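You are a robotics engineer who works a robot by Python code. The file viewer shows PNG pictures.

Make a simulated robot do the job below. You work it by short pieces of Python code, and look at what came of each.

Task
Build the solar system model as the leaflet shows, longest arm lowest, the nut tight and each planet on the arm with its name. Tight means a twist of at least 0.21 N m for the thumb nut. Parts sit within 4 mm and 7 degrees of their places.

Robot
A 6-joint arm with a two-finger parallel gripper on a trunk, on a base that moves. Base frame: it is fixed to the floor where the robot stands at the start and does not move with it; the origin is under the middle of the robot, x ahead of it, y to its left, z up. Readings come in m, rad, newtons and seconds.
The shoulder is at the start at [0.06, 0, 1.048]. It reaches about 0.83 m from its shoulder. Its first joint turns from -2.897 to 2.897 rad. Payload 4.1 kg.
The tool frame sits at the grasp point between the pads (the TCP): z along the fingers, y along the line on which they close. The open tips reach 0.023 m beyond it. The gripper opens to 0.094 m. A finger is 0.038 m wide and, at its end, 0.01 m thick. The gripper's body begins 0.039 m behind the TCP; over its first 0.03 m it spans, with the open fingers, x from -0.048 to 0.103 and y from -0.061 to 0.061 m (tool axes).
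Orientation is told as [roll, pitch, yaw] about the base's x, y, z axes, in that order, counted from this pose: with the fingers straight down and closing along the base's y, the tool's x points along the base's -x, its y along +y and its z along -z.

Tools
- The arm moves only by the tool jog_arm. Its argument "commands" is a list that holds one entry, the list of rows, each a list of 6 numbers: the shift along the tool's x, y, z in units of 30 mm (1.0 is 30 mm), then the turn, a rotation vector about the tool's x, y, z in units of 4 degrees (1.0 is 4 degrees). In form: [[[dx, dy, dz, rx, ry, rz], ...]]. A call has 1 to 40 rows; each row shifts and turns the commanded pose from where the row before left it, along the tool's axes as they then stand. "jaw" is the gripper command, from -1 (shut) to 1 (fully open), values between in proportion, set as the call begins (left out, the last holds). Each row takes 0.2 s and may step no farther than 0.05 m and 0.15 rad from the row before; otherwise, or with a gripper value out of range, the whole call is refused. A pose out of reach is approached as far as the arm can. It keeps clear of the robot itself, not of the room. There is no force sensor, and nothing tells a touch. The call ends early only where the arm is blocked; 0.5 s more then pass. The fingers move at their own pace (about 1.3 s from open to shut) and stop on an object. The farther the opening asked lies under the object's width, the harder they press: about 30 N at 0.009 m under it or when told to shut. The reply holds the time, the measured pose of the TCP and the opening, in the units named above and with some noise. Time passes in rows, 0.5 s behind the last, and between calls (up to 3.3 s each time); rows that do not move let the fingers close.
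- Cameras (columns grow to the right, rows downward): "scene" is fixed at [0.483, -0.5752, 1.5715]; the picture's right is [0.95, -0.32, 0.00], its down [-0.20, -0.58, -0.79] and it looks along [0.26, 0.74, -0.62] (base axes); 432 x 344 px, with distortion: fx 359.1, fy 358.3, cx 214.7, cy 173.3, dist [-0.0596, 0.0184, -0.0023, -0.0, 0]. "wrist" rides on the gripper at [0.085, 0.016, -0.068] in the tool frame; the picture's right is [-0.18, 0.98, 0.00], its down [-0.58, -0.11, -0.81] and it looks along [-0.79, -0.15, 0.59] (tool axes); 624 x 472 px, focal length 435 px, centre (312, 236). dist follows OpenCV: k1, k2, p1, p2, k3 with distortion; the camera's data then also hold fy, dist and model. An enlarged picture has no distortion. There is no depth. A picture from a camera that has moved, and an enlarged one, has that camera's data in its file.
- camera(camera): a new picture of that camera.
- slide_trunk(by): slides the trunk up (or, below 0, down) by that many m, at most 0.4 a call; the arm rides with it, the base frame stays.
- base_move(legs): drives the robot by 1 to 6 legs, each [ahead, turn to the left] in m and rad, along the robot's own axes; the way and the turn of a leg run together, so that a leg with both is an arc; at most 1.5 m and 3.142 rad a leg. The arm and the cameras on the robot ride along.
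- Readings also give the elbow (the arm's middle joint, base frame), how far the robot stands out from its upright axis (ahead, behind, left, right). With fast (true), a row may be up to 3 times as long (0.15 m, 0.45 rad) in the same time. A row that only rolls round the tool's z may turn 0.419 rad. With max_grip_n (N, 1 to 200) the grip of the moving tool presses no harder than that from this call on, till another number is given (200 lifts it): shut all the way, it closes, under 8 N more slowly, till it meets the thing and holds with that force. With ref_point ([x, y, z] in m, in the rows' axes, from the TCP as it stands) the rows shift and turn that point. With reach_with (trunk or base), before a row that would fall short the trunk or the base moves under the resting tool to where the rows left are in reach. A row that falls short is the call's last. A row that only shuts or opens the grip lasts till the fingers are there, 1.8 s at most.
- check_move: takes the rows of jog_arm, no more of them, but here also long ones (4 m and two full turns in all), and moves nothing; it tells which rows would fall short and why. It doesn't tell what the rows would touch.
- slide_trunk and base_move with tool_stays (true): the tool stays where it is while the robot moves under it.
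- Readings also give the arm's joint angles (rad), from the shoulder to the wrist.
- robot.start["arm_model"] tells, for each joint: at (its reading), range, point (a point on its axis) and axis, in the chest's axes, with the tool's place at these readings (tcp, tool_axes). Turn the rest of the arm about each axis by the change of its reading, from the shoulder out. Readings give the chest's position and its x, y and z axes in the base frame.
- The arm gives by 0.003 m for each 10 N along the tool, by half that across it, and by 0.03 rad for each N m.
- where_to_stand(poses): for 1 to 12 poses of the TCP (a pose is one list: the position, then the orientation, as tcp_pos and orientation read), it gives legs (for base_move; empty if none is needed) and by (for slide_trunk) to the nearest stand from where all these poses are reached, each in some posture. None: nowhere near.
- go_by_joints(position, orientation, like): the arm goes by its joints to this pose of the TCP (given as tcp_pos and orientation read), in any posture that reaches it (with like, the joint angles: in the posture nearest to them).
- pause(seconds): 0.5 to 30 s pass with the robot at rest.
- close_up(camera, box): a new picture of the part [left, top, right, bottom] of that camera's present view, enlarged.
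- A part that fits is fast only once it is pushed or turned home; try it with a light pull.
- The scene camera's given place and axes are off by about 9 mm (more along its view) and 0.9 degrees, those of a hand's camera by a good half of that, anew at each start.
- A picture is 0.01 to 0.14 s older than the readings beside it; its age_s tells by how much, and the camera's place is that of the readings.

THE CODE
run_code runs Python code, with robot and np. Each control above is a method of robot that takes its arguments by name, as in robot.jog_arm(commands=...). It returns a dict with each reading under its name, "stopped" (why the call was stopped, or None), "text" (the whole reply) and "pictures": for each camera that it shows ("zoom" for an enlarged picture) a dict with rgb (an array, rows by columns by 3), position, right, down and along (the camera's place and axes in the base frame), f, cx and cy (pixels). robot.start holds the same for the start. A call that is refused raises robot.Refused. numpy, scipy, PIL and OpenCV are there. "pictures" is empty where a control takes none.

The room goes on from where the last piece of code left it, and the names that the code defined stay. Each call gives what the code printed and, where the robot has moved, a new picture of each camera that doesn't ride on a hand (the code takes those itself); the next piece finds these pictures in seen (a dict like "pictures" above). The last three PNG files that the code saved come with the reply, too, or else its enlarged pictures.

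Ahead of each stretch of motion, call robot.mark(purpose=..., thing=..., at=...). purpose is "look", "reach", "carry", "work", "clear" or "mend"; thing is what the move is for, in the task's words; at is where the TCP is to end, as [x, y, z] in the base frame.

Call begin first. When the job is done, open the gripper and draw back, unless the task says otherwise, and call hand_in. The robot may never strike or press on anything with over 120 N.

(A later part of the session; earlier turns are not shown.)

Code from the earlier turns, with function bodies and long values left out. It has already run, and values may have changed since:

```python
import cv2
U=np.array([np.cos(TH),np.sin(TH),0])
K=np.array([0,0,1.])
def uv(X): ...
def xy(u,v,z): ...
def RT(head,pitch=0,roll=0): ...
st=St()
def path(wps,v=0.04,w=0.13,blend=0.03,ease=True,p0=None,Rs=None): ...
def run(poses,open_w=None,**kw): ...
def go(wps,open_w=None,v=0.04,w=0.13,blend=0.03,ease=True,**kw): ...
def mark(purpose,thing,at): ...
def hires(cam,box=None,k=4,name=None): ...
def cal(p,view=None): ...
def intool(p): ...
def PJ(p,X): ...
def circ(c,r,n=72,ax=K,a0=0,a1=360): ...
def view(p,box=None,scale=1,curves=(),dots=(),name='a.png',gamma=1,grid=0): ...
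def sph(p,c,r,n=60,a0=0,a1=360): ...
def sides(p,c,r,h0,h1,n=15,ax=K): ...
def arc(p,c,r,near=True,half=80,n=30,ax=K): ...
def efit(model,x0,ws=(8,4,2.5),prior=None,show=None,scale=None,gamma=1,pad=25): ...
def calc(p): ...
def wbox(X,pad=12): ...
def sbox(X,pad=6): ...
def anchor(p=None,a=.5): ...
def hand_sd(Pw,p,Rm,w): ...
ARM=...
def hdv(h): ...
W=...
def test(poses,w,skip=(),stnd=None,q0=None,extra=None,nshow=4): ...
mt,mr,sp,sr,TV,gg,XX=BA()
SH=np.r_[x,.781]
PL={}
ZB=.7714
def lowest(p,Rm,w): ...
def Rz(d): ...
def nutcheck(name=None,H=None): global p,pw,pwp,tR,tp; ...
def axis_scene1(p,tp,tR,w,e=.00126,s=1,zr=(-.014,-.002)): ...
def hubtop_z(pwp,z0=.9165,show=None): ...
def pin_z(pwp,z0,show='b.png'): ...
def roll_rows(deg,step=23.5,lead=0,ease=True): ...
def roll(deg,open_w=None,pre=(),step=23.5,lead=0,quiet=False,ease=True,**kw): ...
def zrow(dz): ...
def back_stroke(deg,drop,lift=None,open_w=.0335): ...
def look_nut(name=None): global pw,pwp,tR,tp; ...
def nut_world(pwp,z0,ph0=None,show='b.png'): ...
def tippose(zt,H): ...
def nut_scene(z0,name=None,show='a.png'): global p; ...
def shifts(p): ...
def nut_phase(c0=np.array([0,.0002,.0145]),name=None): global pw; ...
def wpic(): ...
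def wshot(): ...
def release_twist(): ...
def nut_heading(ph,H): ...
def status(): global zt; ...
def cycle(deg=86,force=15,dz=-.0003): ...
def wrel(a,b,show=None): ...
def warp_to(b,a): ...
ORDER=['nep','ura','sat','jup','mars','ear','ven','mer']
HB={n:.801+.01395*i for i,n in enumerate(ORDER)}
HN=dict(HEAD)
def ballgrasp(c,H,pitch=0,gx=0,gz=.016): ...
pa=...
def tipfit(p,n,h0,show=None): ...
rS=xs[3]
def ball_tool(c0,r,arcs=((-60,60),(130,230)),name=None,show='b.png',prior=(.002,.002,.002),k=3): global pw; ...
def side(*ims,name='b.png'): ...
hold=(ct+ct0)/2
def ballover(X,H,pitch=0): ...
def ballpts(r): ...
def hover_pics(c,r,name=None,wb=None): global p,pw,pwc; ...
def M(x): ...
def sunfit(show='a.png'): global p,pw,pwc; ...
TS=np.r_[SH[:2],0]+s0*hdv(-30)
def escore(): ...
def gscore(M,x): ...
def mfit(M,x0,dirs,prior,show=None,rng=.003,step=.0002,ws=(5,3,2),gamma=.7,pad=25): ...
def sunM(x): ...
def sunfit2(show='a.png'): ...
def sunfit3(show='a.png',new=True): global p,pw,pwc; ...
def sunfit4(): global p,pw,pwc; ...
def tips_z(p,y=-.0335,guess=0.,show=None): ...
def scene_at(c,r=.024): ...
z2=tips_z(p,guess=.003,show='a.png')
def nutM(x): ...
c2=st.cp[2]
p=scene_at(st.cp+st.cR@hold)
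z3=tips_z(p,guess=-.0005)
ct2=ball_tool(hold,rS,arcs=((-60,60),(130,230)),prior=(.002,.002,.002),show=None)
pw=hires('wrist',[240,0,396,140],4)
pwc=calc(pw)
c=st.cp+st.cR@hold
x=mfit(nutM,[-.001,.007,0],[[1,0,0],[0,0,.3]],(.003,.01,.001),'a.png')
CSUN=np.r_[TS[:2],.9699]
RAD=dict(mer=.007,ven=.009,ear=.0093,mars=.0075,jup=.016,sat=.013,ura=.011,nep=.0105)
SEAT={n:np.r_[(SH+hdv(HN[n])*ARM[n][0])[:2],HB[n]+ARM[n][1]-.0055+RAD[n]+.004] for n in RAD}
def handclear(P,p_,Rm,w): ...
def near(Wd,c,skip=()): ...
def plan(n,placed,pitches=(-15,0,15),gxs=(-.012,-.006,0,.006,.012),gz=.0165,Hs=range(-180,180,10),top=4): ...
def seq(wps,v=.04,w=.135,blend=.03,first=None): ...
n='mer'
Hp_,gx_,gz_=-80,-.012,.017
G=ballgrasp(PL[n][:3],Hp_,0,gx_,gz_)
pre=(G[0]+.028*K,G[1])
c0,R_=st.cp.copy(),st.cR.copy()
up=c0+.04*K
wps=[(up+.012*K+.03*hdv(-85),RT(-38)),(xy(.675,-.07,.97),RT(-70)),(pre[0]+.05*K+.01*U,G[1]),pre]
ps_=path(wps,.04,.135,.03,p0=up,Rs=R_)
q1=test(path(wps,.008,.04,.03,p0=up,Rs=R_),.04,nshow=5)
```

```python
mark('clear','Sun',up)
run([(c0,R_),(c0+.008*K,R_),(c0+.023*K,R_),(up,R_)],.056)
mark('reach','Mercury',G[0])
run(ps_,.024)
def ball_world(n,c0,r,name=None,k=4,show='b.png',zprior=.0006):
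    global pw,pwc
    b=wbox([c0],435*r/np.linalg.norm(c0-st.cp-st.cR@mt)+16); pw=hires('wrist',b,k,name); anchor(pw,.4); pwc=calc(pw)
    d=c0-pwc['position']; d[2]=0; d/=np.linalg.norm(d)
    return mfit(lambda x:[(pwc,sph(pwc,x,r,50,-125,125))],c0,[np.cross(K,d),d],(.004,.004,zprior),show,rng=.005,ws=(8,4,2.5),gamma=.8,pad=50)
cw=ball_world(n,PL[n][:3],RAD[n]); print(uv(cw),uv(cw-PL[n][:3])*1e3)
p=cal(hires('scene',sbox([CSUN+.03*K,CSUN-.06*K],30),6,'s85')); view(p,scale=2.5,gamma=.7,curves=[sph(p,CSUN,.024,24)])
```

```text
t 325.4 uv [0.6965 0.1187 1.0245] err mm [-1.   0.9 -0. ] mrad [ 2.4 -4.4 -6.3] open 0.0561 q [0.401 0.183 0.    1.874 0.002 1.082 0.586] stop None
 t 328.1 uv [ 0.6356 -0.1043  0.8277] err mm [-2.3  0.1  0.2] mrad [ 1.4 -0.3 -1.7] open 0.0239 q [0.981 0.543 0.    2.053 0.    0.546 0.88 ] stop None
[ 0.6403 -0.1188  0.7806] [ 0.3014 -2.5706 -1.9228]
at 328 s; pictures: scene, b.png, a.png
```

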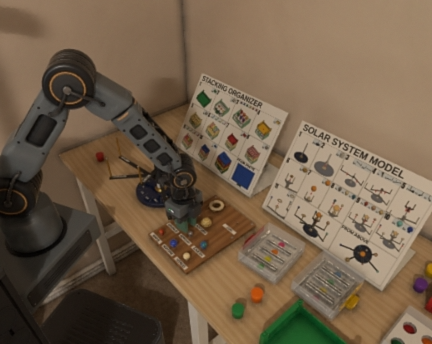

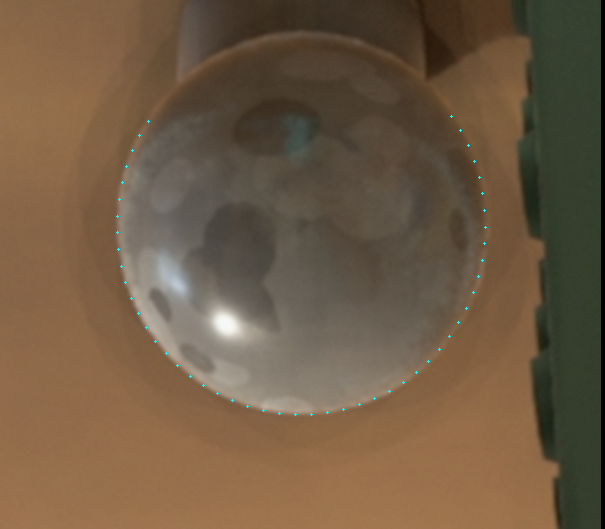

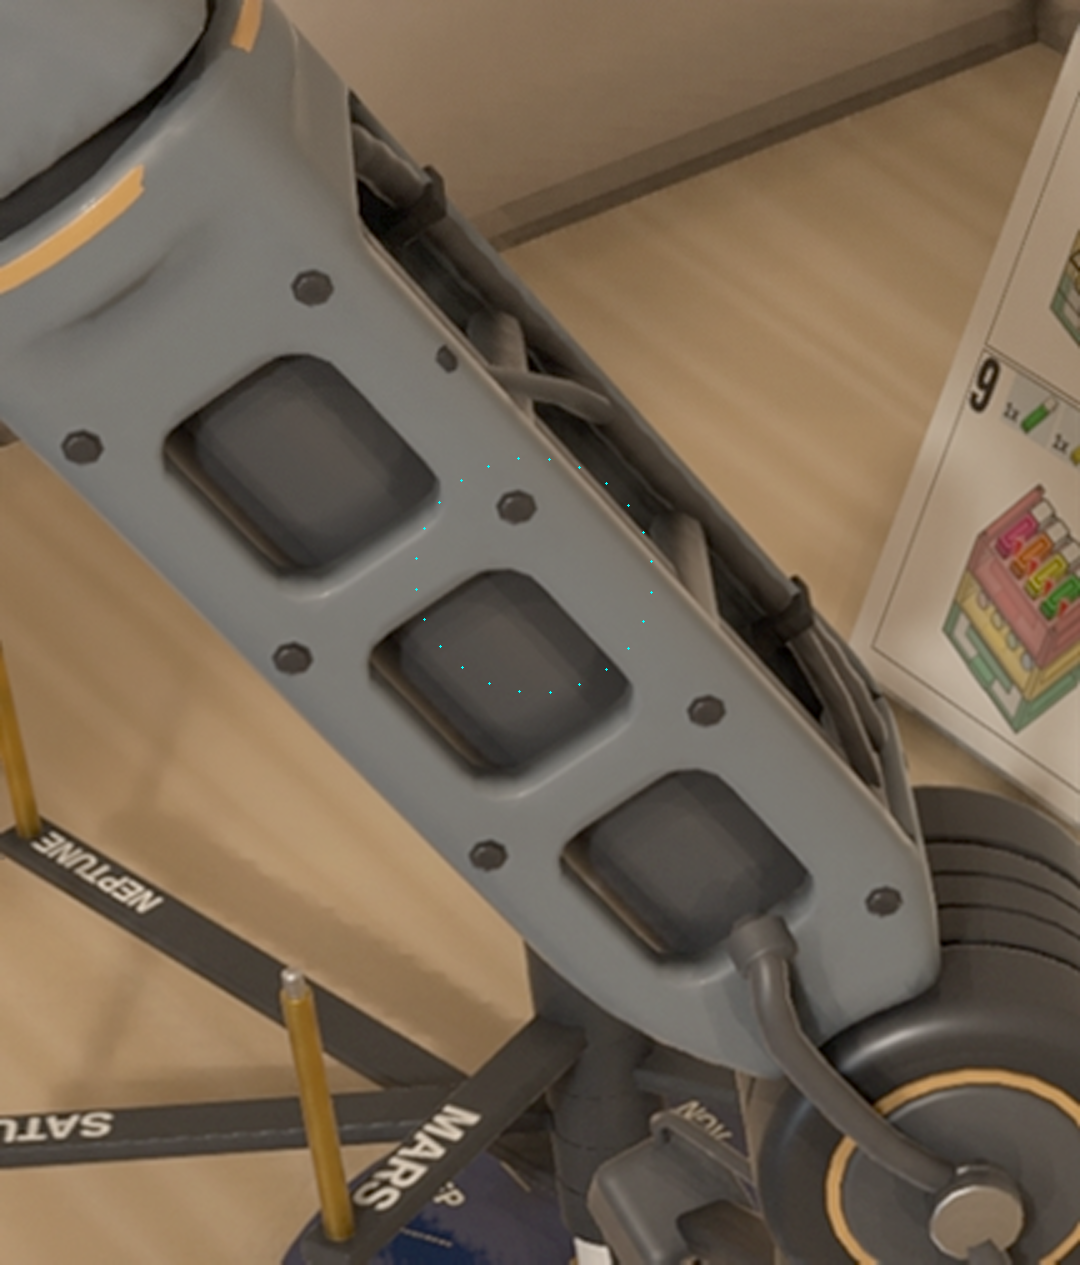

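```python
def at_z(pc,c,z): o=pc['position']; return o+(c-o)*(z-o[2])/(c[2]-o[2])
cw=at_z(pwc,cw,PL[n][2]); print(uv(cw-PL[n][:3])*1e3)
G=ballgrasp(cw,Hp_,0,gx_,gz_)
mark('reach','Mercury',G[0])
go([(G[0]+.012*K,G[1]),G],v=.01,blend=.005)
def ball_ray(r,c0,arcs=((-110,110),),show='b.png',name=None):
    "direction of the ball in the tool frame, placed at the depth of c0"
    global pw
    pi0=intool(dict(f=434.8,cx=312,cy=236)); q=PJ(pi0,c0)[0]; rr=434.8*r/np.linalg.norm(c0-mt)+14
    pw=hires('wrist',[q[0]-rr,q[1]-rr,q[0]+rr,q[1]+rr],4 if r<.0125 else 3,name); pi_=intool(pw); pi_['up']=-K
    d=(c0-mt)/np.linalg.norm(c0-mt); e1=np.cross(d,K); e1/=np.linalg.norm(e1); e2=np.cross(d,e1)
    x=mfit(lambda x:[(pi_,sph(pi_,c0+x[0]*e1+x[1]*e2,x[2],36,*a)) for a in arcs],[0,0,r],[[1,0,0],[0,1,0]],(.003,.003,.0003),show,ws=(6,4,2.5),gamma=.8,pad=60)
    return c0+x[0]*e1+x[1]*e2,x[2]
ct,r_=ball_ray(RAD[n],np.array([gx_,0,gz_])); print(ct*1e3,r_)
p=cal(hires('scene',sbox([cw+.05*K,cw-.02*K],24),6)); view(p,scale=2.5,gamma=.7,curves=[sph(p,PL[n][:3],RAD[n],16)])
```

```text
[ 0.3016 -0.9083  0.    ]
 t 329.4 uv [ 0.6385 -0.1061  0.7985] err mm [ 0.3 -0.8 -1. ] mrad [ 0.3  1.4 -1.7] open 0.0239 q [0.983 0.627 0.    2.032 0.    0.483 0.878] stop None
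[-12.2256  -0.5436  16.6355] 0.006813594271977555
at 329 s; pictures: scene, b.png, a.png
```

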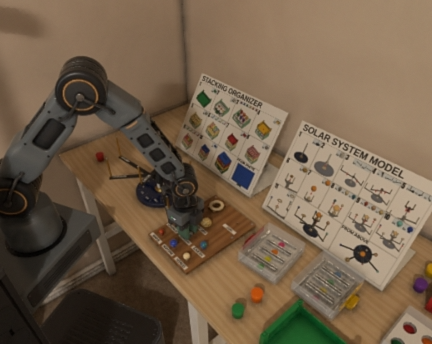

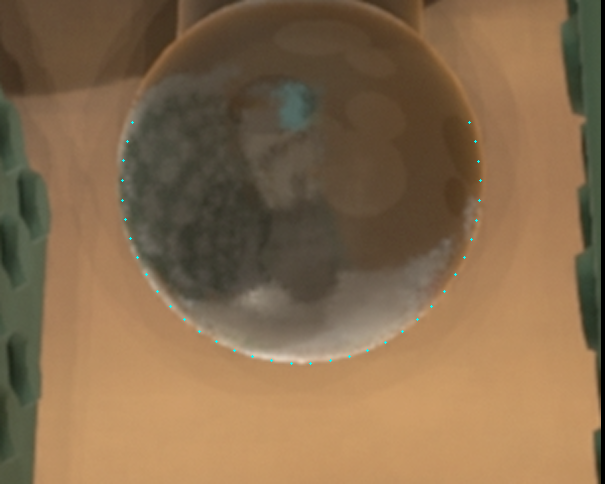

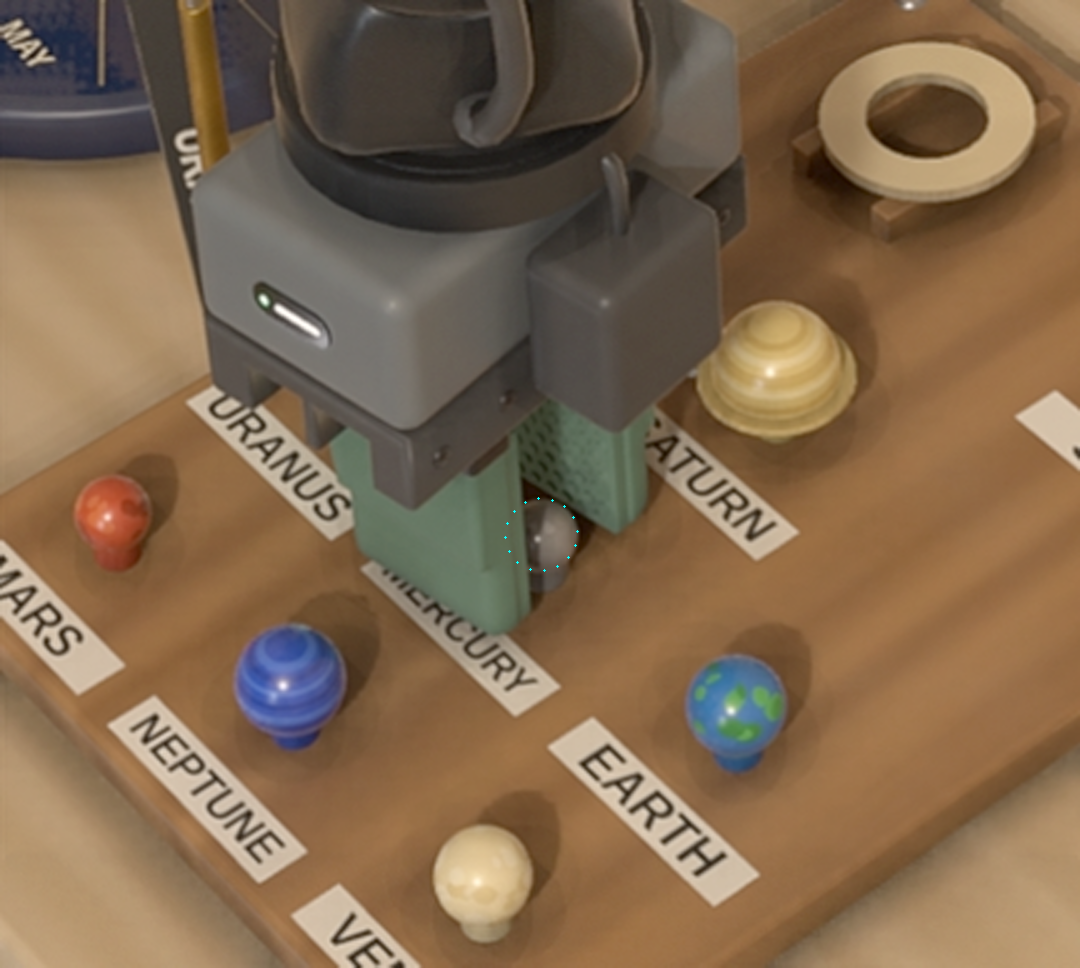

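```python
P=st.cp-.0007*st.cR[:,1]
run([(P,st.cR)]*2,0.,max_grip_n=200)
ct,r_=ball_ray(RAD[n],np.array([gx_,0.0003,gz_]),arcs=((-60,60),),name='w86'); print(ct*1e3,r_)
pk=cal(hires('scene',sbox([cw+.09*K,cw-.02*K],30),6,'s86'))
LEDT=np.array(gg[11:14]); print(LEDT)
def led_px(p,X):
    q=PJ(p,X)[0]; x0,y0=int(q[0])-9,int(q[1])-9; a=np.asarray(p['rgb'])[y0:y0+19,x0:x0+19].astype(float); s=a[...,1]-.5*a[...,0]-.2*a[...,2]+.3*a[...,1]
    s=cv2.GaussianBlur(s,(0,0),1.); j,i=np.unravel_index(np.argmax(s),s.shape); j0,i0=max(j-2,0),max(i-2,0); w=s[j0:j+3,i0:i+3]; w=np.clip(w-w.min(),0,None)**2; yy,xx=np.mgrid[j0:j0+w.shape[0],i0:i0+w.shape[1]]
    return np.array([x0+(w*xx).sum()/w.sum()+.5,y0+(w*yy).sum()/w.sum()+.5])
def scene_axes(p,X):
    d=X-p['position']; d/=np.linalg.norm(d); l=np.cross(d,K); l/=np.linalg.norm(l); return l,np.cross(l,d)
def finger_edges(p,tp,tR,w):
    "silhouette edges of the pair of fingers as seen from the scene camera: (name,curve,outward direction)"
    l,upv=scene_axes(p,tp); h=w/2; out={}
    for nm,s in(('L',-1),('R',1)):
        cands=[np.array([sx*.016,sy*(h+.007),0]) for sx in(1,-1) for sy in(1,-1)]; a=max(cands,key=lambda v:s*(tR@v)@l)
        out[nm]=np.linspace(tp+tR@(a+[0,0,.007]),tp+tR@(a+[0,0,.017]),12)+s*l*.003
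    sy=-np.sign((tp-p['position'])@tR[:,1])
    dd=tR[:,0]; nrm=np.cross(dd,tp-p['position']); nrm/=np.linalg.norm(nrm); nrm*=-np.sign(nrm[2])
    out['B']=np.linspace(tp+tR@[-.010,sy*(h+.007),.020],tp+tR@[.010,sy*(h+.007),.020],14)+nrm*.003
    return out,l,upv
def hand_scene(p,tp,tR,w,use=('L','R','B'),show='a.png'):
    E,l,upv=finger_edges(p,tp,tR,w); res={}; cur=[]
    for k in use:
        dv=l if k!='B' else upv
        t=mfit(lambda x:[(p,E[k]+x[0]*dv)],[0],[[1]],(.004,),rng=.003,ws=(3,2,1.5))[0]; res[k]=t; cur.append(E[k]+t*dv)
    X=tp+tR@LEDT; q=led_px(p,X); l2,u2=scene_axes(p,X); J=np.array([PJ(p,X+l2*.001)[0]-PJ(p,X)[0],PJ(p,X+u2*.001)[0]-PJ(p,X)[0]]).T; res['led']=np.linalg.solve(J,q-PJ(p,X)[0])*.001
    if show: c_=PJ(p,tp)[0]; view(p,[c_[0]-130,c_[1]-170,c_[0]+130,c_[1]+110],3.5,cur,dots=[q],gamma=.7,name=show)
    return res
# tool pose that puts the measured in-hand centre on the planet's known place
tpk=PL[n][:3]-st.cR@ct
CALB=hand_scene(pk,tpk,st.cR,st.r['opening']); print({k:np.round(v*1e3,2) for k,v in CALB.items()}, 'vs cmd',uv(tpk-st.cp)*1e3)
```

```text
t 330.6 uv [ 0.6385 -0.1062  0.7984] err mm [ 1.  -0.8 -1.1] mrad [ 0.3  1.4 -1.7] open 0.0119 q [0.983 0.628 0.    2.03  0.    0.483 0.878] stop None
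[-11.7559   0.3135  17.2725] 0.007409265390620224
[ 0.0066 -0.047  -0.0745]
{'L': np.float64(0.02), 'R': np.float64(2.46), 'B': np.float64(-3.72), 'led': array([ 3.41, -4.15])} vs cmd [0.1214 0.7351 0.2725]
at 331 s; pictures: scene, b.png, a.png
```

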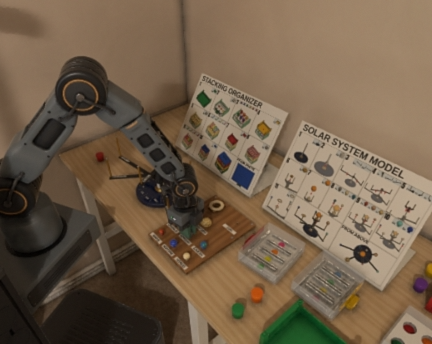

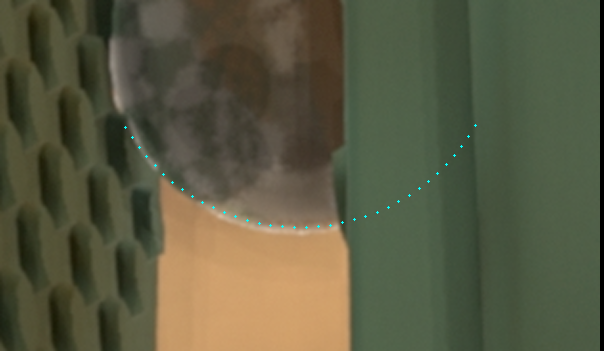

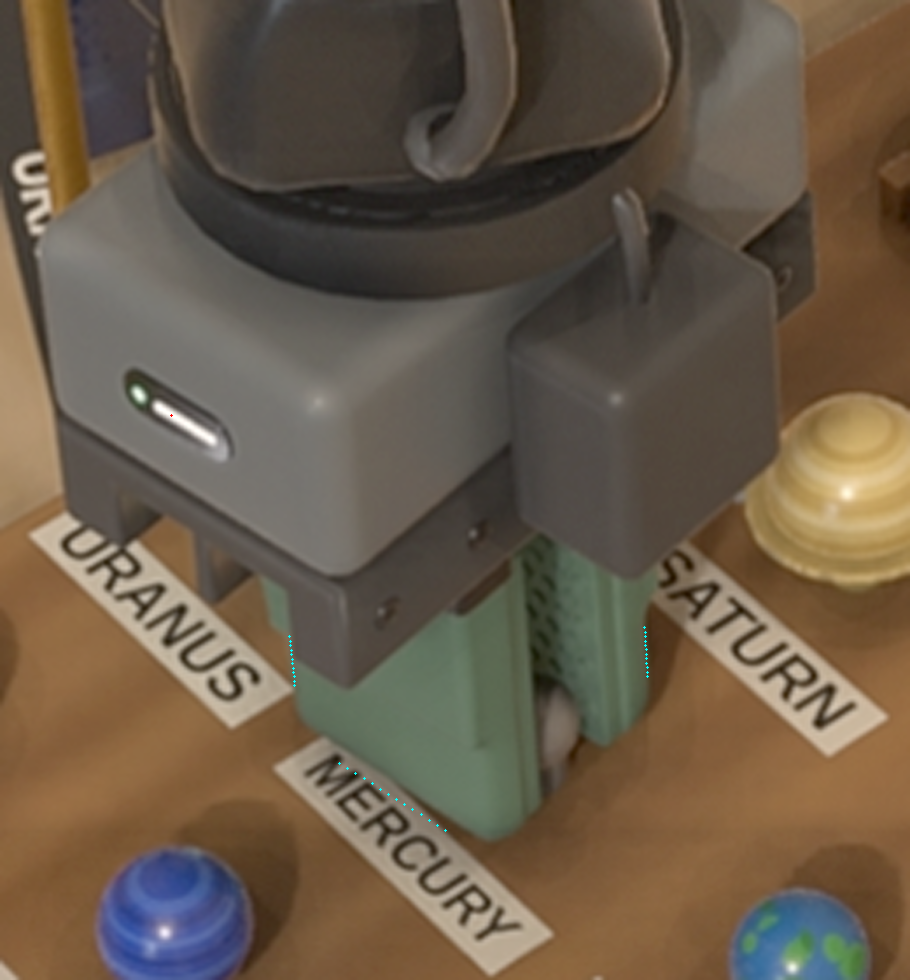

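```python
def green(p):
    a=np.asarray(p['rgb']).astype('f4'); return a[...,1]-a[...,0]
def green_edge(p,C,dv,rng=.0045):
    "offset along dv (outward) where the finger's green ends"
    g=green(p); ts=np.arange(-rng,rng,.0001); out=[]
    for X in C:
        q=PJ(p,X+np.outer(ts,dv))-.5; v=cv2.remap(g,q[:,0].astype('f4')[None],q[:,1].astype('f4')[None],cv2.INTER_LINEAR)[0]
        ins=np.where(v>6)[0]
        if len(ins)<8 or ins[-1]>len(ts)-14: continue
        e=ins[-1]; hi=np.median(v[max(e-16,0):max(e-6,1)]); lo=np.median(v[min(e+10,len(v)-2):min(e+18,len(v))]); m=(hi+lo)/2
        if hi-lo<12: continue
        j=max(e-8,0)
        while j<len(v)-1 and v[j+1]>m: j+=1
        if j<len(v)-1: out.append(ts[j]+.0001*(v[j]-m)/max(v[j]-v[j+1],1e-3))
    return (np.median(out),len(out),np.std(out)) if len(out)>=3 else (np.nan,len(out),0)
def hand_scene(p,tp,tR,w,use=('L','R','B'),show='a.png',extra=()):
    E,l,upv=finger_edges(p,tp,tR,w); res={}; cur=list(extra)
    for k in use:
        dv={'L':-l,'R':l,'B':-upv}[k]; t,m,sd=green_edge(p,E[k],dv); res[k]=t*(1 if k=='R' else -1); print(k,'%.2f'%(res[k]*1e3),m,'%.2f'%(sd*1e3),end=' | ')
        if np.isfinite(t): cur.append(E[k]+t*dv)
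    if show: c_=PJ(p,tp)[0]; view(p,[c_[0]-100,c_[1]-70,c_[0]+100,c_[1]+130],4.5,cur,gamma=.7,name=show)
    print(); return res
ctr=np.array([-.0122256,.0003,.0166355])
tpk=PL[n][:3]-st.cR@ctr
e=hand_scene(pk,tpk,st.cR,st.r['opening'])
l,upv=scene_axes(pk,tpk); dray=(ctr-mt)/np.linalg.norm(ctr-mt); t=-(e['L']+e['R'])/2/((st.cR@dray)@l); hold=ctr+t*dray; print('hold',hold*1e3)
tpk=PL[n][:3]-st.cR@hold; CALB=hand_scene(pk,tpk,st.cR,st.r['opening']); print('vs cmd',uv(tpk-st.cp)*1e3)
```

```text
L 0.34 5 0.09 | R 2.44 12 0.09 | B -0.74 14 0.12 | 
hold [-9.7658  0.7635 14.4234]
L -0.95 10 0.09 | R 0.96 12 0.11 | B 1.20 14 0.12 | 
vs cmd [ 0.0239 -1.303  -2.5766]
at 331 s; pictures: a.png
```

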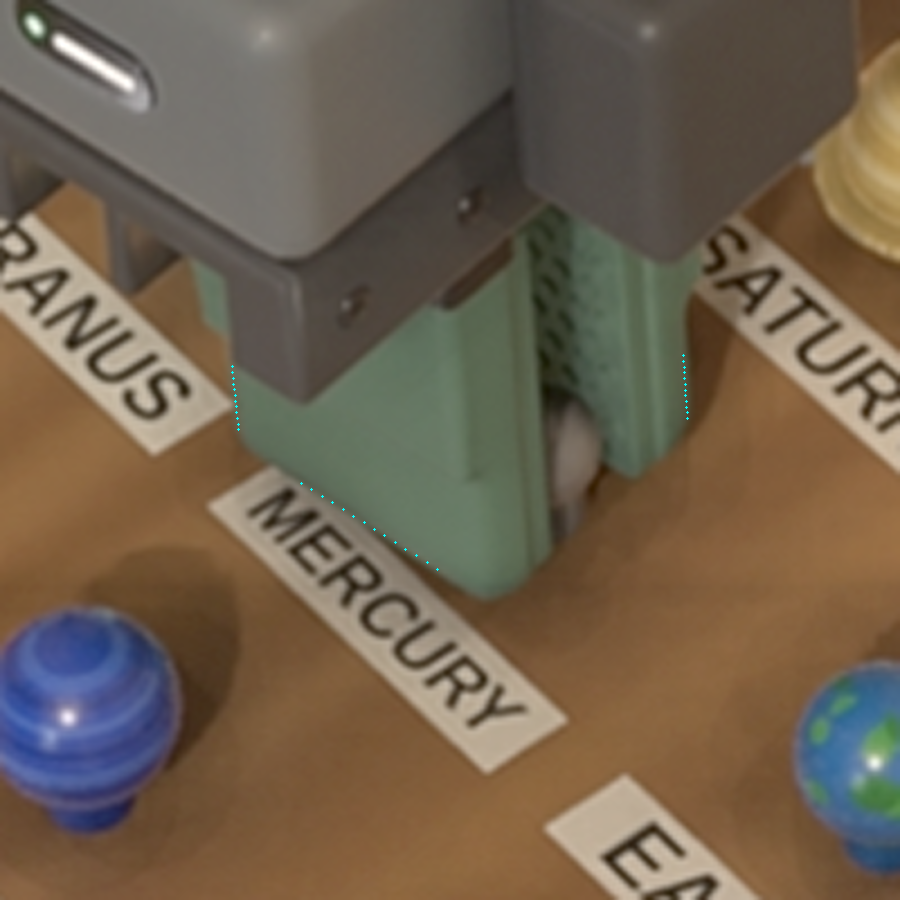

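```python
mark('carry','Mercury',SEAT[n]+.017*K)
go([(st.cp+.022*K,st.cR)],v=.008,blend=0)
pw=hires('wrist',[250,135,360,215],6,'w87'); pi_=intool(pw); pi_['up']=-K
view(pi_,scale=1.5,gamma=.7,name='b.png',curves=[sph(pi_,ctr,.0069,36)]+sides(pi_,ctr,.0046,.005,.011,5)+[arc(pi_,ctr+[0,0,.011],.0046,True,80,9)])
c=st.cp+st.cR@ctr
pk=cal(hires('scene',sbox([c+.03*K,c-.04*K],20),6,'s87')); q=PJ(pk,c)[0]; view(pk,[q[0]-80,q[1]-50,q[0]+50,q[1]+80],7,gamma=.7,curves=[sph(pk,c,.0069,16)])
```

```text
t 331.9 uv [ 0.6379 -0.105   0.8213] err mm [ 0.4  0.4 -0.2] mrad [ 0.3  1.4 -1.7] open 0.0119 q [0.979 0.567 0.    2.04  0.    0.534 0.881] stop None
at 332 s; pictures: scene, b.png, a.png
```

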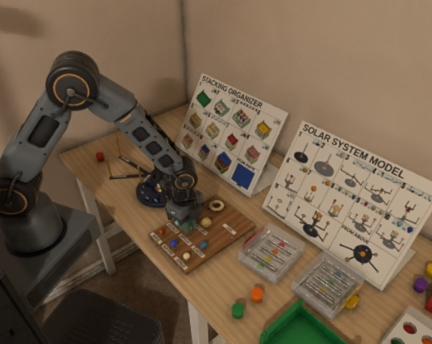

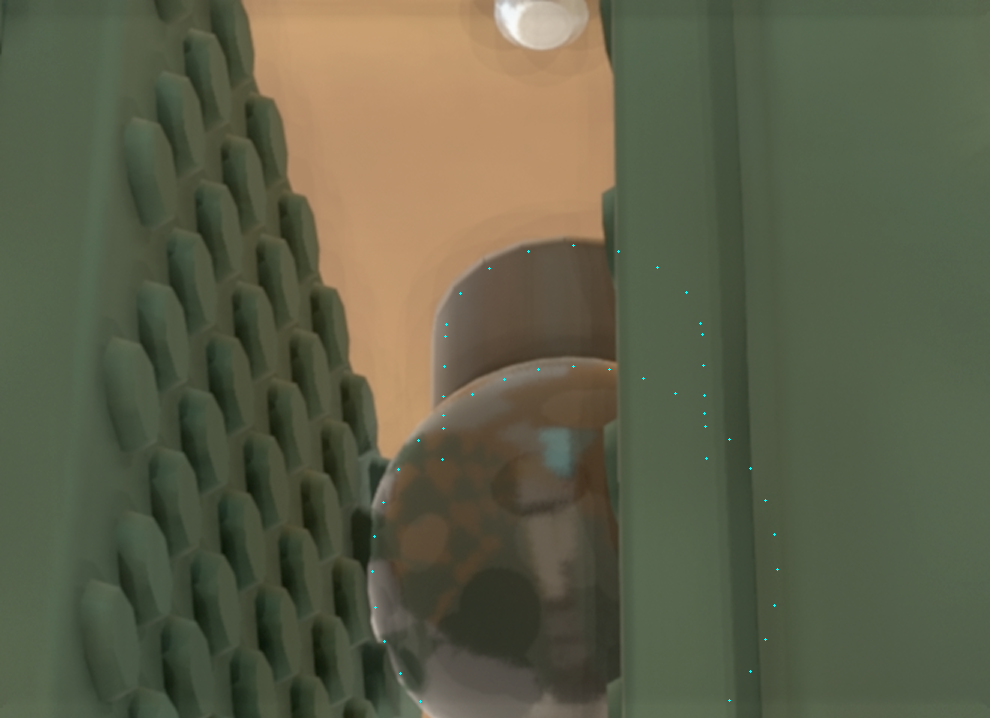

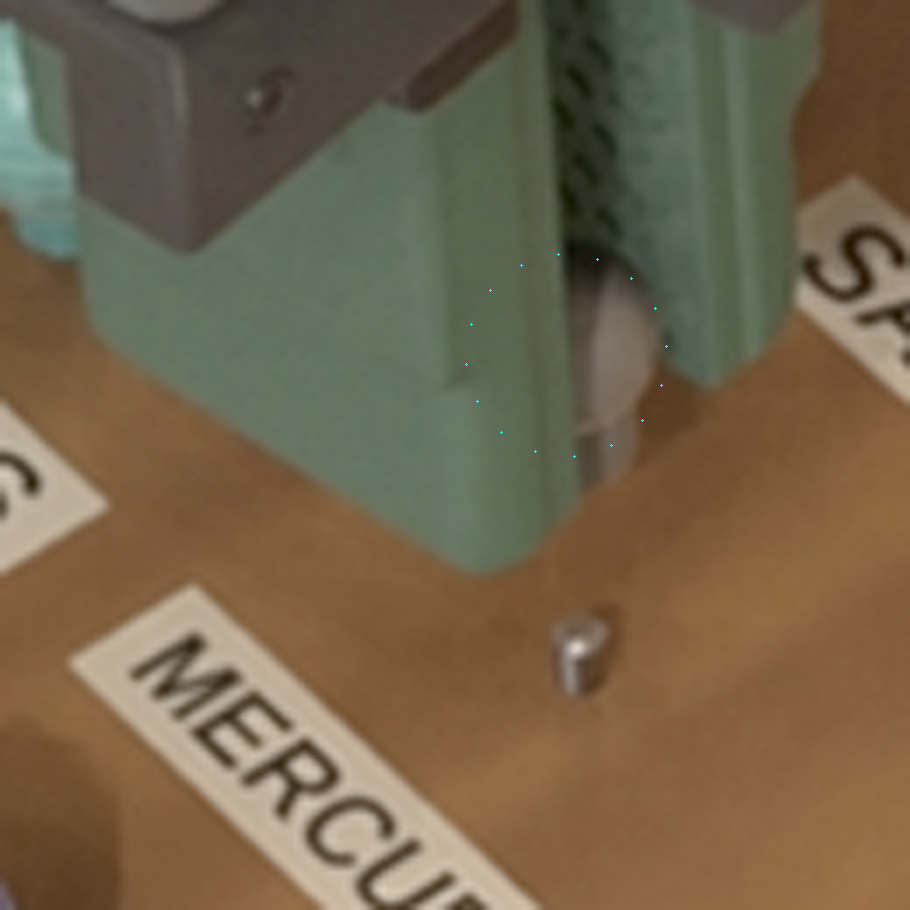

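```python
r=.007
d=(ctr-mt)/np.linalg.norm(ctr-mt); e1=np.cross(d,K); e1/=np.linalg.norm(e1); e2=np.cross(d,e1)
print([ (a,PJ(pi_,sph(pi_,ctr,r,2,a,a+1))[0].round()) for a in(0,90,180,270)],[ (a,PJ(pk,sph(pk,c,r,2,a,a+1))[0].round()) for a in(0,90,180,270)])
xw=efit(lambda x:[(pi_,sph(pi_,ctr+x[0]*e1+x[1]*e2,r,30,85,185))],[0,0],ws=(12,6,3),show='b.png',gamma=.7,pad=120); cr=ctr+xw[0]*e1+xw[1]*e2; print(cr*1e3)
l,upv=scene_axes(pk,c)
xs=efit(lambda x:[(pk,sph(pk,c+x[0]*l+x[1]*upv,r,12,15,60)),(pk,sph(pk,c+x[0]*l+x[1]*upv,r,12,100,160))],[-.0005,.001],ws=(3,2,1.5),show='c.png',gamma=.7); print(xs*1e3); csn=c+xs[0]*l+xs[1]*upv
e=hand_scene(pk,csn-st.cR@cr,st.cR,st.r['opening'])
```

```text
[(0, array([384., 517.])), (90, array([246., 381.])), (180, array([383., 242.])), (270, array([520., 380.]))] [(0, array([215., 150.])), (90, array([230., 164.])), (180, array([217., 179.])), (270, array([201., 166.]))]
[-12.0545   0.2694  16.8194]
[-0.5021  1.3118]
L -0.33 3 1.19 | R 1.92 12 0.07 | B -1.09 14 0.05 |
at 332 s; pictures: b.png, c.png, a.png
```

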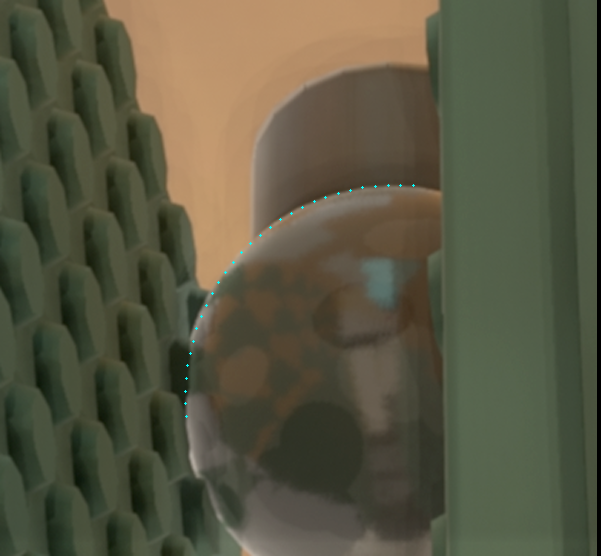

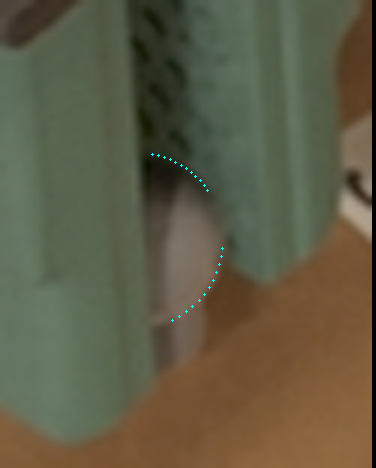

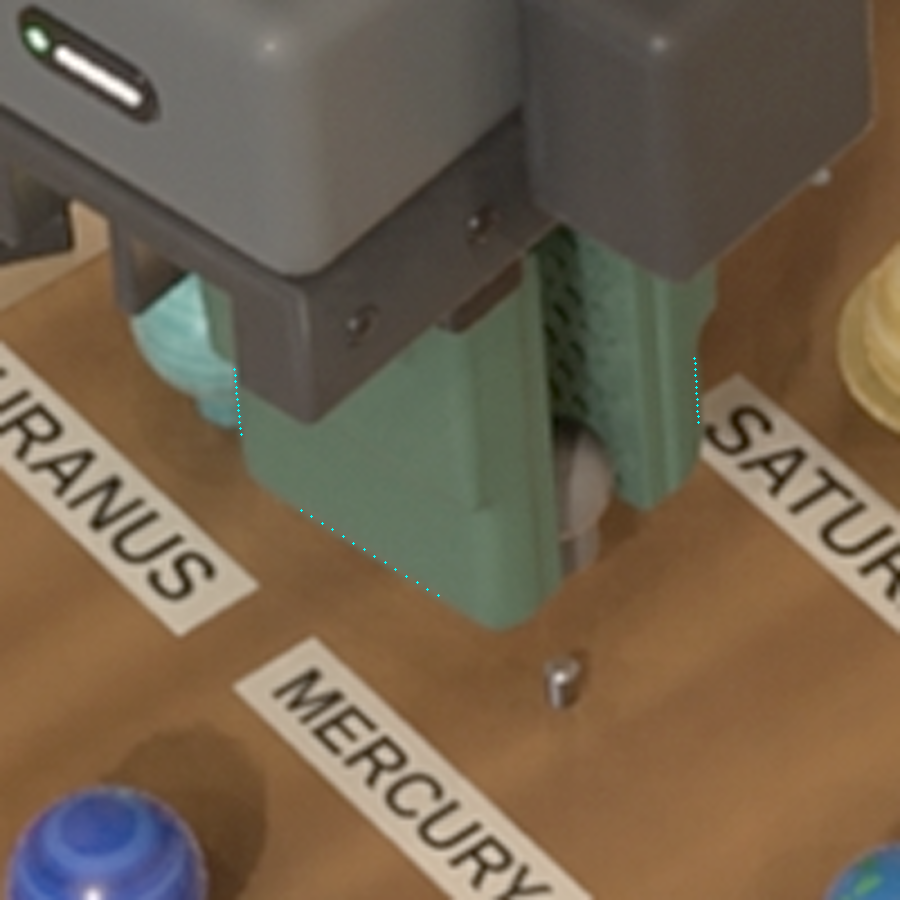

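```python
hold=np.array([-.0108,.0004,.0157]); CALB=hand_scene(pk,csn-st.cR@hold,st.cR,st.r['opening'],show=None); CALB['L']=CALB['R']-.002
W['p_'+n]=np.array([[9,9,9,r]])
def seat_from_scene(n):
    "post axis from the scene picture s80, with the arm's known length"
    L_,H_=ARM[n]
    h_=efit(lambda x:[(pa,s_) for s_ in sides(pa,np.r_[(TS+hdv(x[0]*1e3)*L_)[:2],HB[n]],.0029,.012,H_-.009,25)],[HN[n]*1e-3],ws=(4,3,2),prior=(.005,))[0]*1e3
    return h_
print({m:round(seat_from_scene(m),1) for m in ORDER})
HN[n]=seat_from_scene(n); SEAT[n][:2]=(TS+hdv(HN[n])*.035)[:2]
Hq_=-76; O=ballover(SEAT[n]+.0115*K,Hq_)
wps=[(st.cp+.09*K+.01*U,st.cR),(xy(.655,-.04,1.0),RT(-78)),(xy(.66,.10,1.045),RT(Hq_)),(O[0]+.04*K+.006*hdv(110),O[1]),(O[0]+.014*K+.001*hdv(104),O[1])]
ex=np.array([[*hold,.007],[*(hold+[0,0,.006]),.007]])
q1=test(path(wps,.008,.04,.025),.012,extra=ex,nshow=5); test(path([O],.004,.1,0,p0=wps[-1][0],Rs=O[1]),.012,q0=q1)
```

```text
L -0.99 5 0.88 | R 1.06 12 0.13 | B -0.20 14 0.04 | 
{'nep': np.float64(97.3), 'ura': np.float64(-115.6), 'sat': np.float64(143.6), 'jup': np.float64(-62.9), 'mars': np.float64(-158.9), 'ear': np.float64(45.3), 'ven': np.float64(-16.1), 'mer': np.float64(103.1)}
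n 58 ikerr 0.0000 qend [0.29 0.2  0.   1.93 0.   1.02 1.5 ] min|q6| 0.54 q4 1.91..2.04 maxstep 0.02 [(6.1, 'p_sun', 'finger', 57), (16.3, 'ura', 'flange', 0), (18.0, 'mer', 'held', 57), (22.2, 'p_ura', 'finger', 0), (29.3, 'p_sat', 'finger', 0)]
n 6 ikerr 0.0000 qend [0.29 0.22 0.   1.95 0.   0.98 1.5 ] min|q6| 0.98 q4 1.93..1.95 maxstep 0.01 [(3.0, 'p_sun', 'finger', 5), (11.0, 'mer', 'finger', 5), (31.1, 'shaft', 'finger', 5), (42.2, 'nut', 'finger', 5)]
at 332 s; pictures: none, as the robot has not moved
```

```python
def approach(wps,O,v=.04,vs=.005):
    a=path(wps,v,.135,.025,ease=True); b=path([O],vs,.1,0,p0=wps[-1][0],Rs=wps[-1][1],ease=False)
    b=b[:-1]+[(b[-1][0]+(b[-2][0]-b[-1][0])*.35,O[1]),O]
    return a+b
run(approach(wps,O))
def hover(n,name,wb=None):
    global pw,pwc,p,c
    c=st.cp+st.cR@hold; T=SEAT[n]+(.0015-RAD[n]-.004+.004)*K
    pw=hires('wrist',wb or wbox([c+RAD[n]*K,T-.02*K],26),6 if RAD[n]<.012 else 4,name); pwc=calc(pw)
    p=cal(hires('scene',sbox([c+.04*K,c-.05*K],22),6,'s'+name[1:]))
    view(pwc,scale=min(1.5,1000/pw['rgb'].shape[0]),gamma=.7,name='b.png',curves=[sph(pwc,c,RAD[n],24),circ(T,.00125,8),circ(T-.0055*K,.003,16)])
    q=PJ(p,c)[0]; view(p,[q[0]-100,q[1]-80,q[0]+100,q[1]+120],4.5,gamma=.7,name='a.png',curves=[sph(p,c,RAD[n],16),circ(T-.0055*K,.003,8)])
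hover(n,'w88')
```

```text
t 335.5 uv [0.6875 0.1629 0.9886] err mm [ 1.3  0.1 -0.3] mrad [ 1.   2.  -2.5] open 0.0119 q [0.291 0.22  0.    1.941 0.002 0.983 1.499] stop None
at 336 s; pictures: scene, b.png, a.png
```

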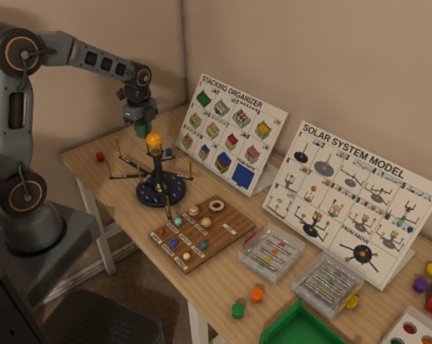

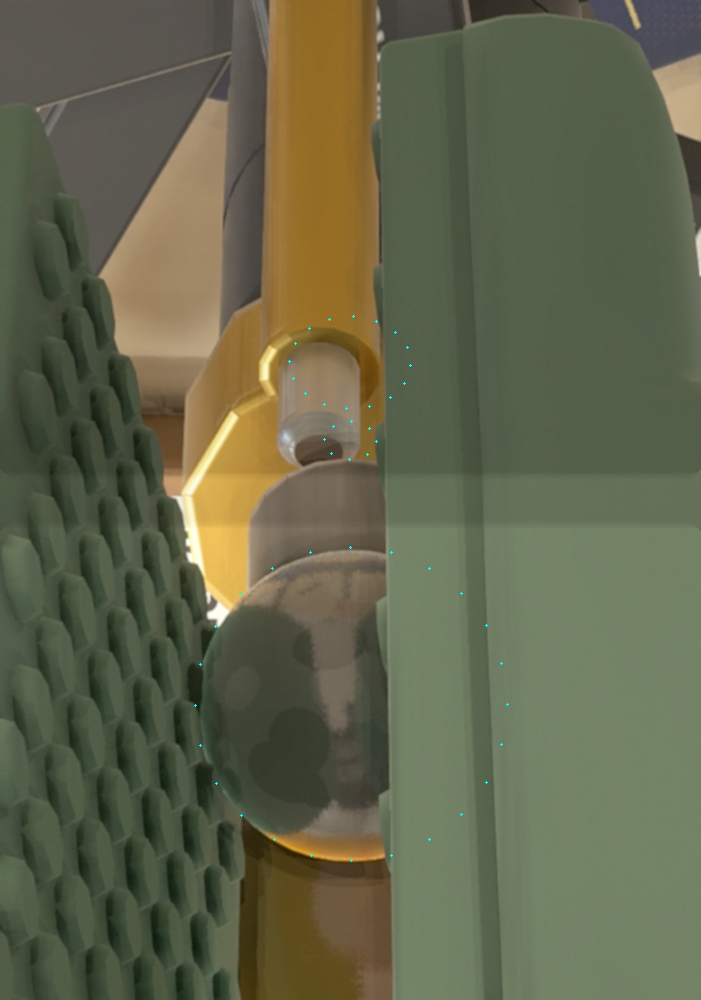

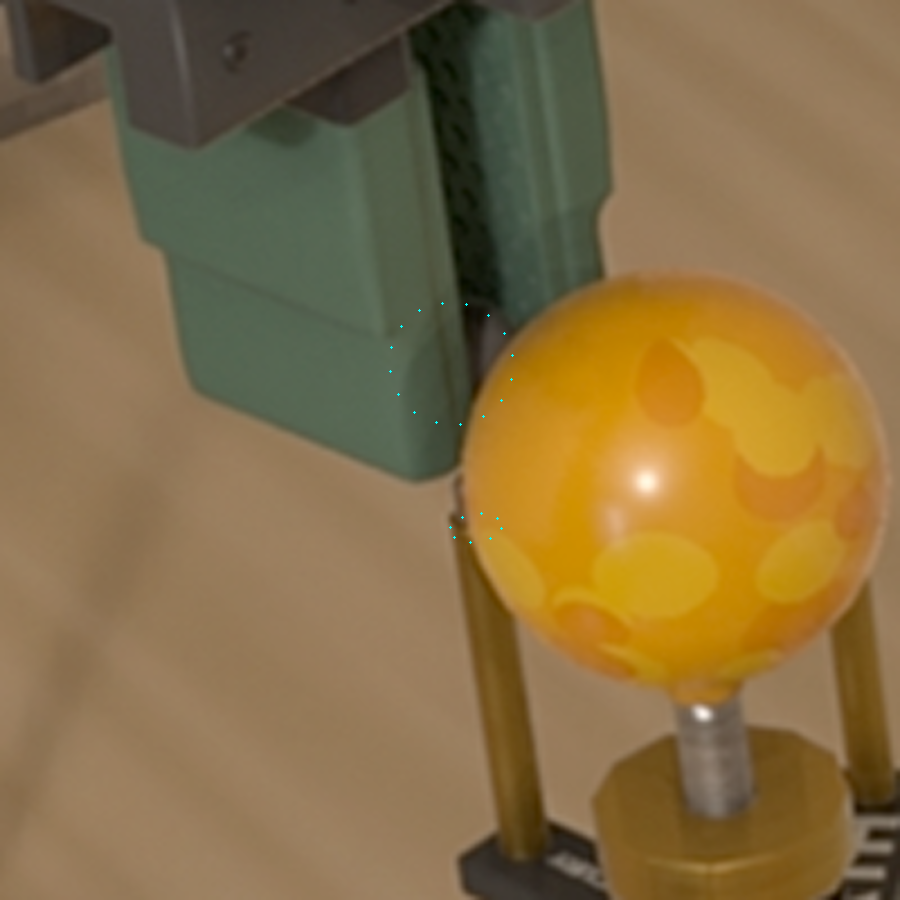

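```python
def pin_nom(n): return np.r_[SEAT[n][:2],SEAT[n][2]-RAD[n]-.004+.0055]
def pin_scene(n,p=None,show=None):
    "offset of the real pin from its nominal place, across the scene camera's ray"
    p=p or pa; T=pin_nom(n); l,upv=scene_axes(p,T)
    a=efit(lambda x:[(p,s_) for s_ in sides(p,T+x[0]*l,x[1],-.03,-.008,20)],[0,.0029],ws=(4,3,2),prior=(.003,.0002))[0]
    b=mfit(lambda x:[(p,arc(p,T+a*l+x[0]*upv,.00125,False,50,8))],[0],[[1]],(.003,),rng=.002,ws=(2,1.5))[0]
    if show: q=PJ(p,T)[0]; view(p,[q[0]-20,q[1]-15,q[0]+20,q[1]+40],12,[arc(p,T+a*l+b*upv,.00125,False,50,4),arc(p,T+a*l+b*upv-.0055*K,.003,True,90,6)],name=show,gamma=.7)
    return np.array([a,b])
PINS={}
def pin_wrist(n,show='b.png',top=True):
    T=pin_nom(n); l,upv=scene_axes(pwc,T)
    def M(x):
        X=T+x[0]*l+x[1]*upv
        m=[(pwc,s_) for s_ in sides(pwc,X,.002,-.005,-.0025 if not top else -.001,8)]+[(pwc,sides(pwc,X,.003,-.02,-.007,16)[i]) for i in(0,1)]+[(pwc,arc(pwc,X-.0058*K,.003,True,85,24)),(pwc,arc(pwc,X-.0055*K,.002,True,80,14))]
        return m
    x=mfit(M,[0,0],[[1,0],[0,1]],(.004,.004),show,rng=.0035,step=.0001,ws=(4,3,2),pad=60); return x,l,upv
def solve_off(n,use=('L','R','B'),ball=None,top=True,wt=(1,1,1,.5)):
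    c=st.cp+st.cR@hold; T=pin_nom(n)
    xw,lw,uw=pin_wrist(n,top=top)
    e=hand_scene(p,st.cp,st.cR,st.r['opening'],use); ls,us=scene_axes(p,T)
    la=[e[k]-CALB[k] for k in use if k!='B' and np.isfinite(e[k])]; a=np.mean(la)
    # B edge measures along its own normal
    A=[lw,uw,ls]; y=[-xw[0],-xw[1],a-PINS[n][0]]; w=list(wt[:3])
    if 'B' in use and np.isfinite(e['B']):
        dd=st.cR[:,0]; k=(dd@us)/(dd@ls); A.append(us); y.append(e['B']-CALB['B']+k*a-PINS[n][1]); w.append(wt[3])
    A=np.array(A); y=np.array(y); w=np.array(w); d=np.linalg.lstsq(np.vstack([A*w[:,None],.1*np.eye(3)]),np.r_[y*w,0,0,0],rcond=None)[0]
    D=c-T+d; print('lat',np.round(np.array(la)*1e3,2),'y',np.round(y*1e3,2),'res',np.round((A@d-y)*1e3,2),'-> off uv',uv(D)[:2]*1e3,'gap',(D[2]-RAD[n]-.004)*1e3)
    return D
PINS[n]=pin_scene(n,show='c.png'); print(PINS[n]*1e3)
d_=(hold-mt)/np.linalg.norm(hold-mt); e1=np.cross(d_,K); e1/=np.linalg.norm(e1); e2=np.cross(d_,e1); pi_=intool(pw); pi_['up']=-K
xw=efit(lambda x:[(pi_,sph(pi_,hold+x[0]*e1+x[1]*e2,x[2],40,-10,185))],[0,0,.007],ws=(10,6,3)); print('ball',xw*1e3); hold=hold+xw[0]*e1+xw[1]*e2
D=solve_off(n,use=('L','B'))
```

```text
[-0.0445 -1.4544]
ball [0.0262 0.0848 6.9693]
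L 0.72 12 0.03 | B 1.16 14 0.03 | 
lat [1.66] y [-1.51 -0.7   1.7   1.85] res [-0.44  0.23 -0.47 -0.76] -> off uv [1.9302 0.8786] gap 6.263297205113736
at 336 s; pictures: c.png, b.png, a.png
```

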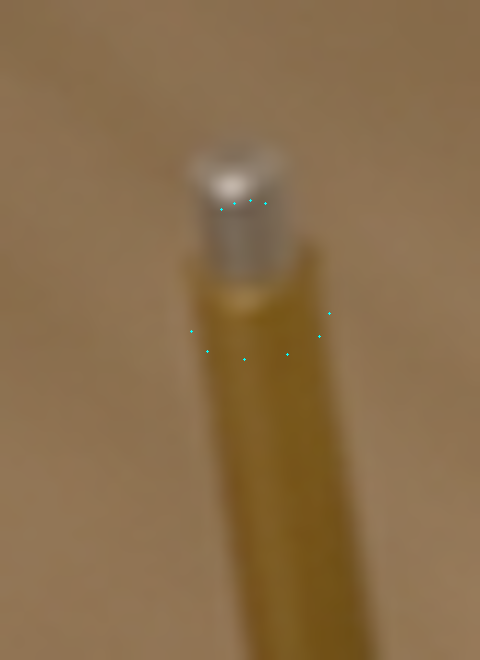

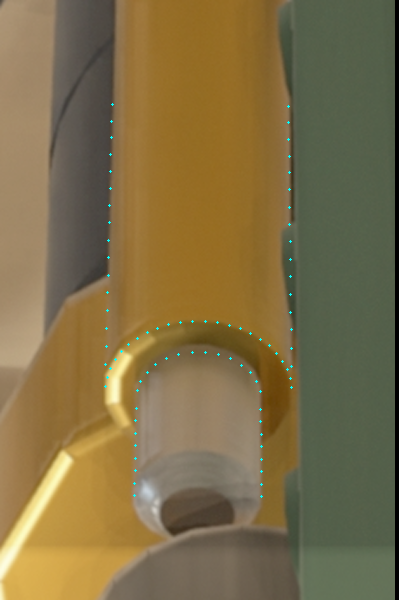

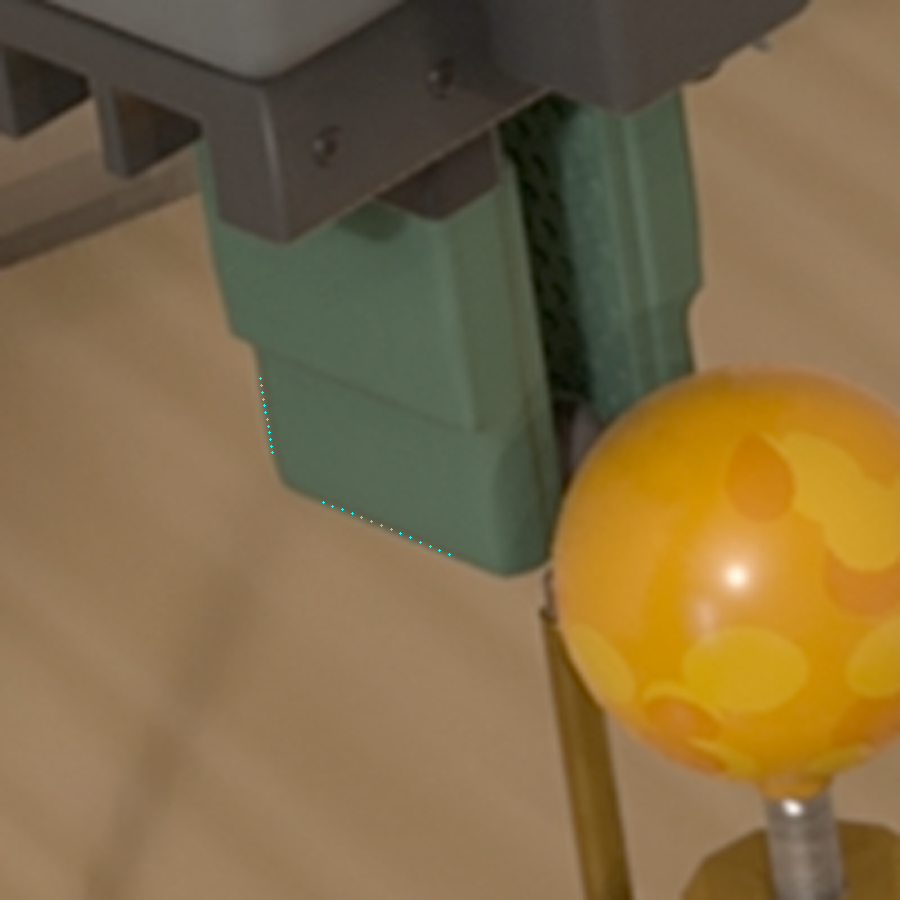

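```python
PINS['mer'][1]=.001
n='mer'
hover(n,'w120')
D=solve_off(n)
D=solve_off(n,use=('L','B'))
```

```text
L 0.74 12 0.03 | R 2.31 4 2.38 | B 1.16 14 0.04 | 
lat [1.68 1.25] y [-1.51 -0.7   1.51 -0.49] res [-0.06  0.04 -0.08 -0.09] -> off uv [ 1.6108 -0.1249] gap 4.941988758232794
L 0.74 12 0.03 | B 1.16 14 0.04 | 
lat [1.68] y [-1.51 -0.7   1.72 -0.62] res [-0.12  0.07 -0.15 -0.18] -> off uv [ 1.6803 -0.3158] gap 4.778071099654797
at 336 s; pictures: b.png, a.png
```

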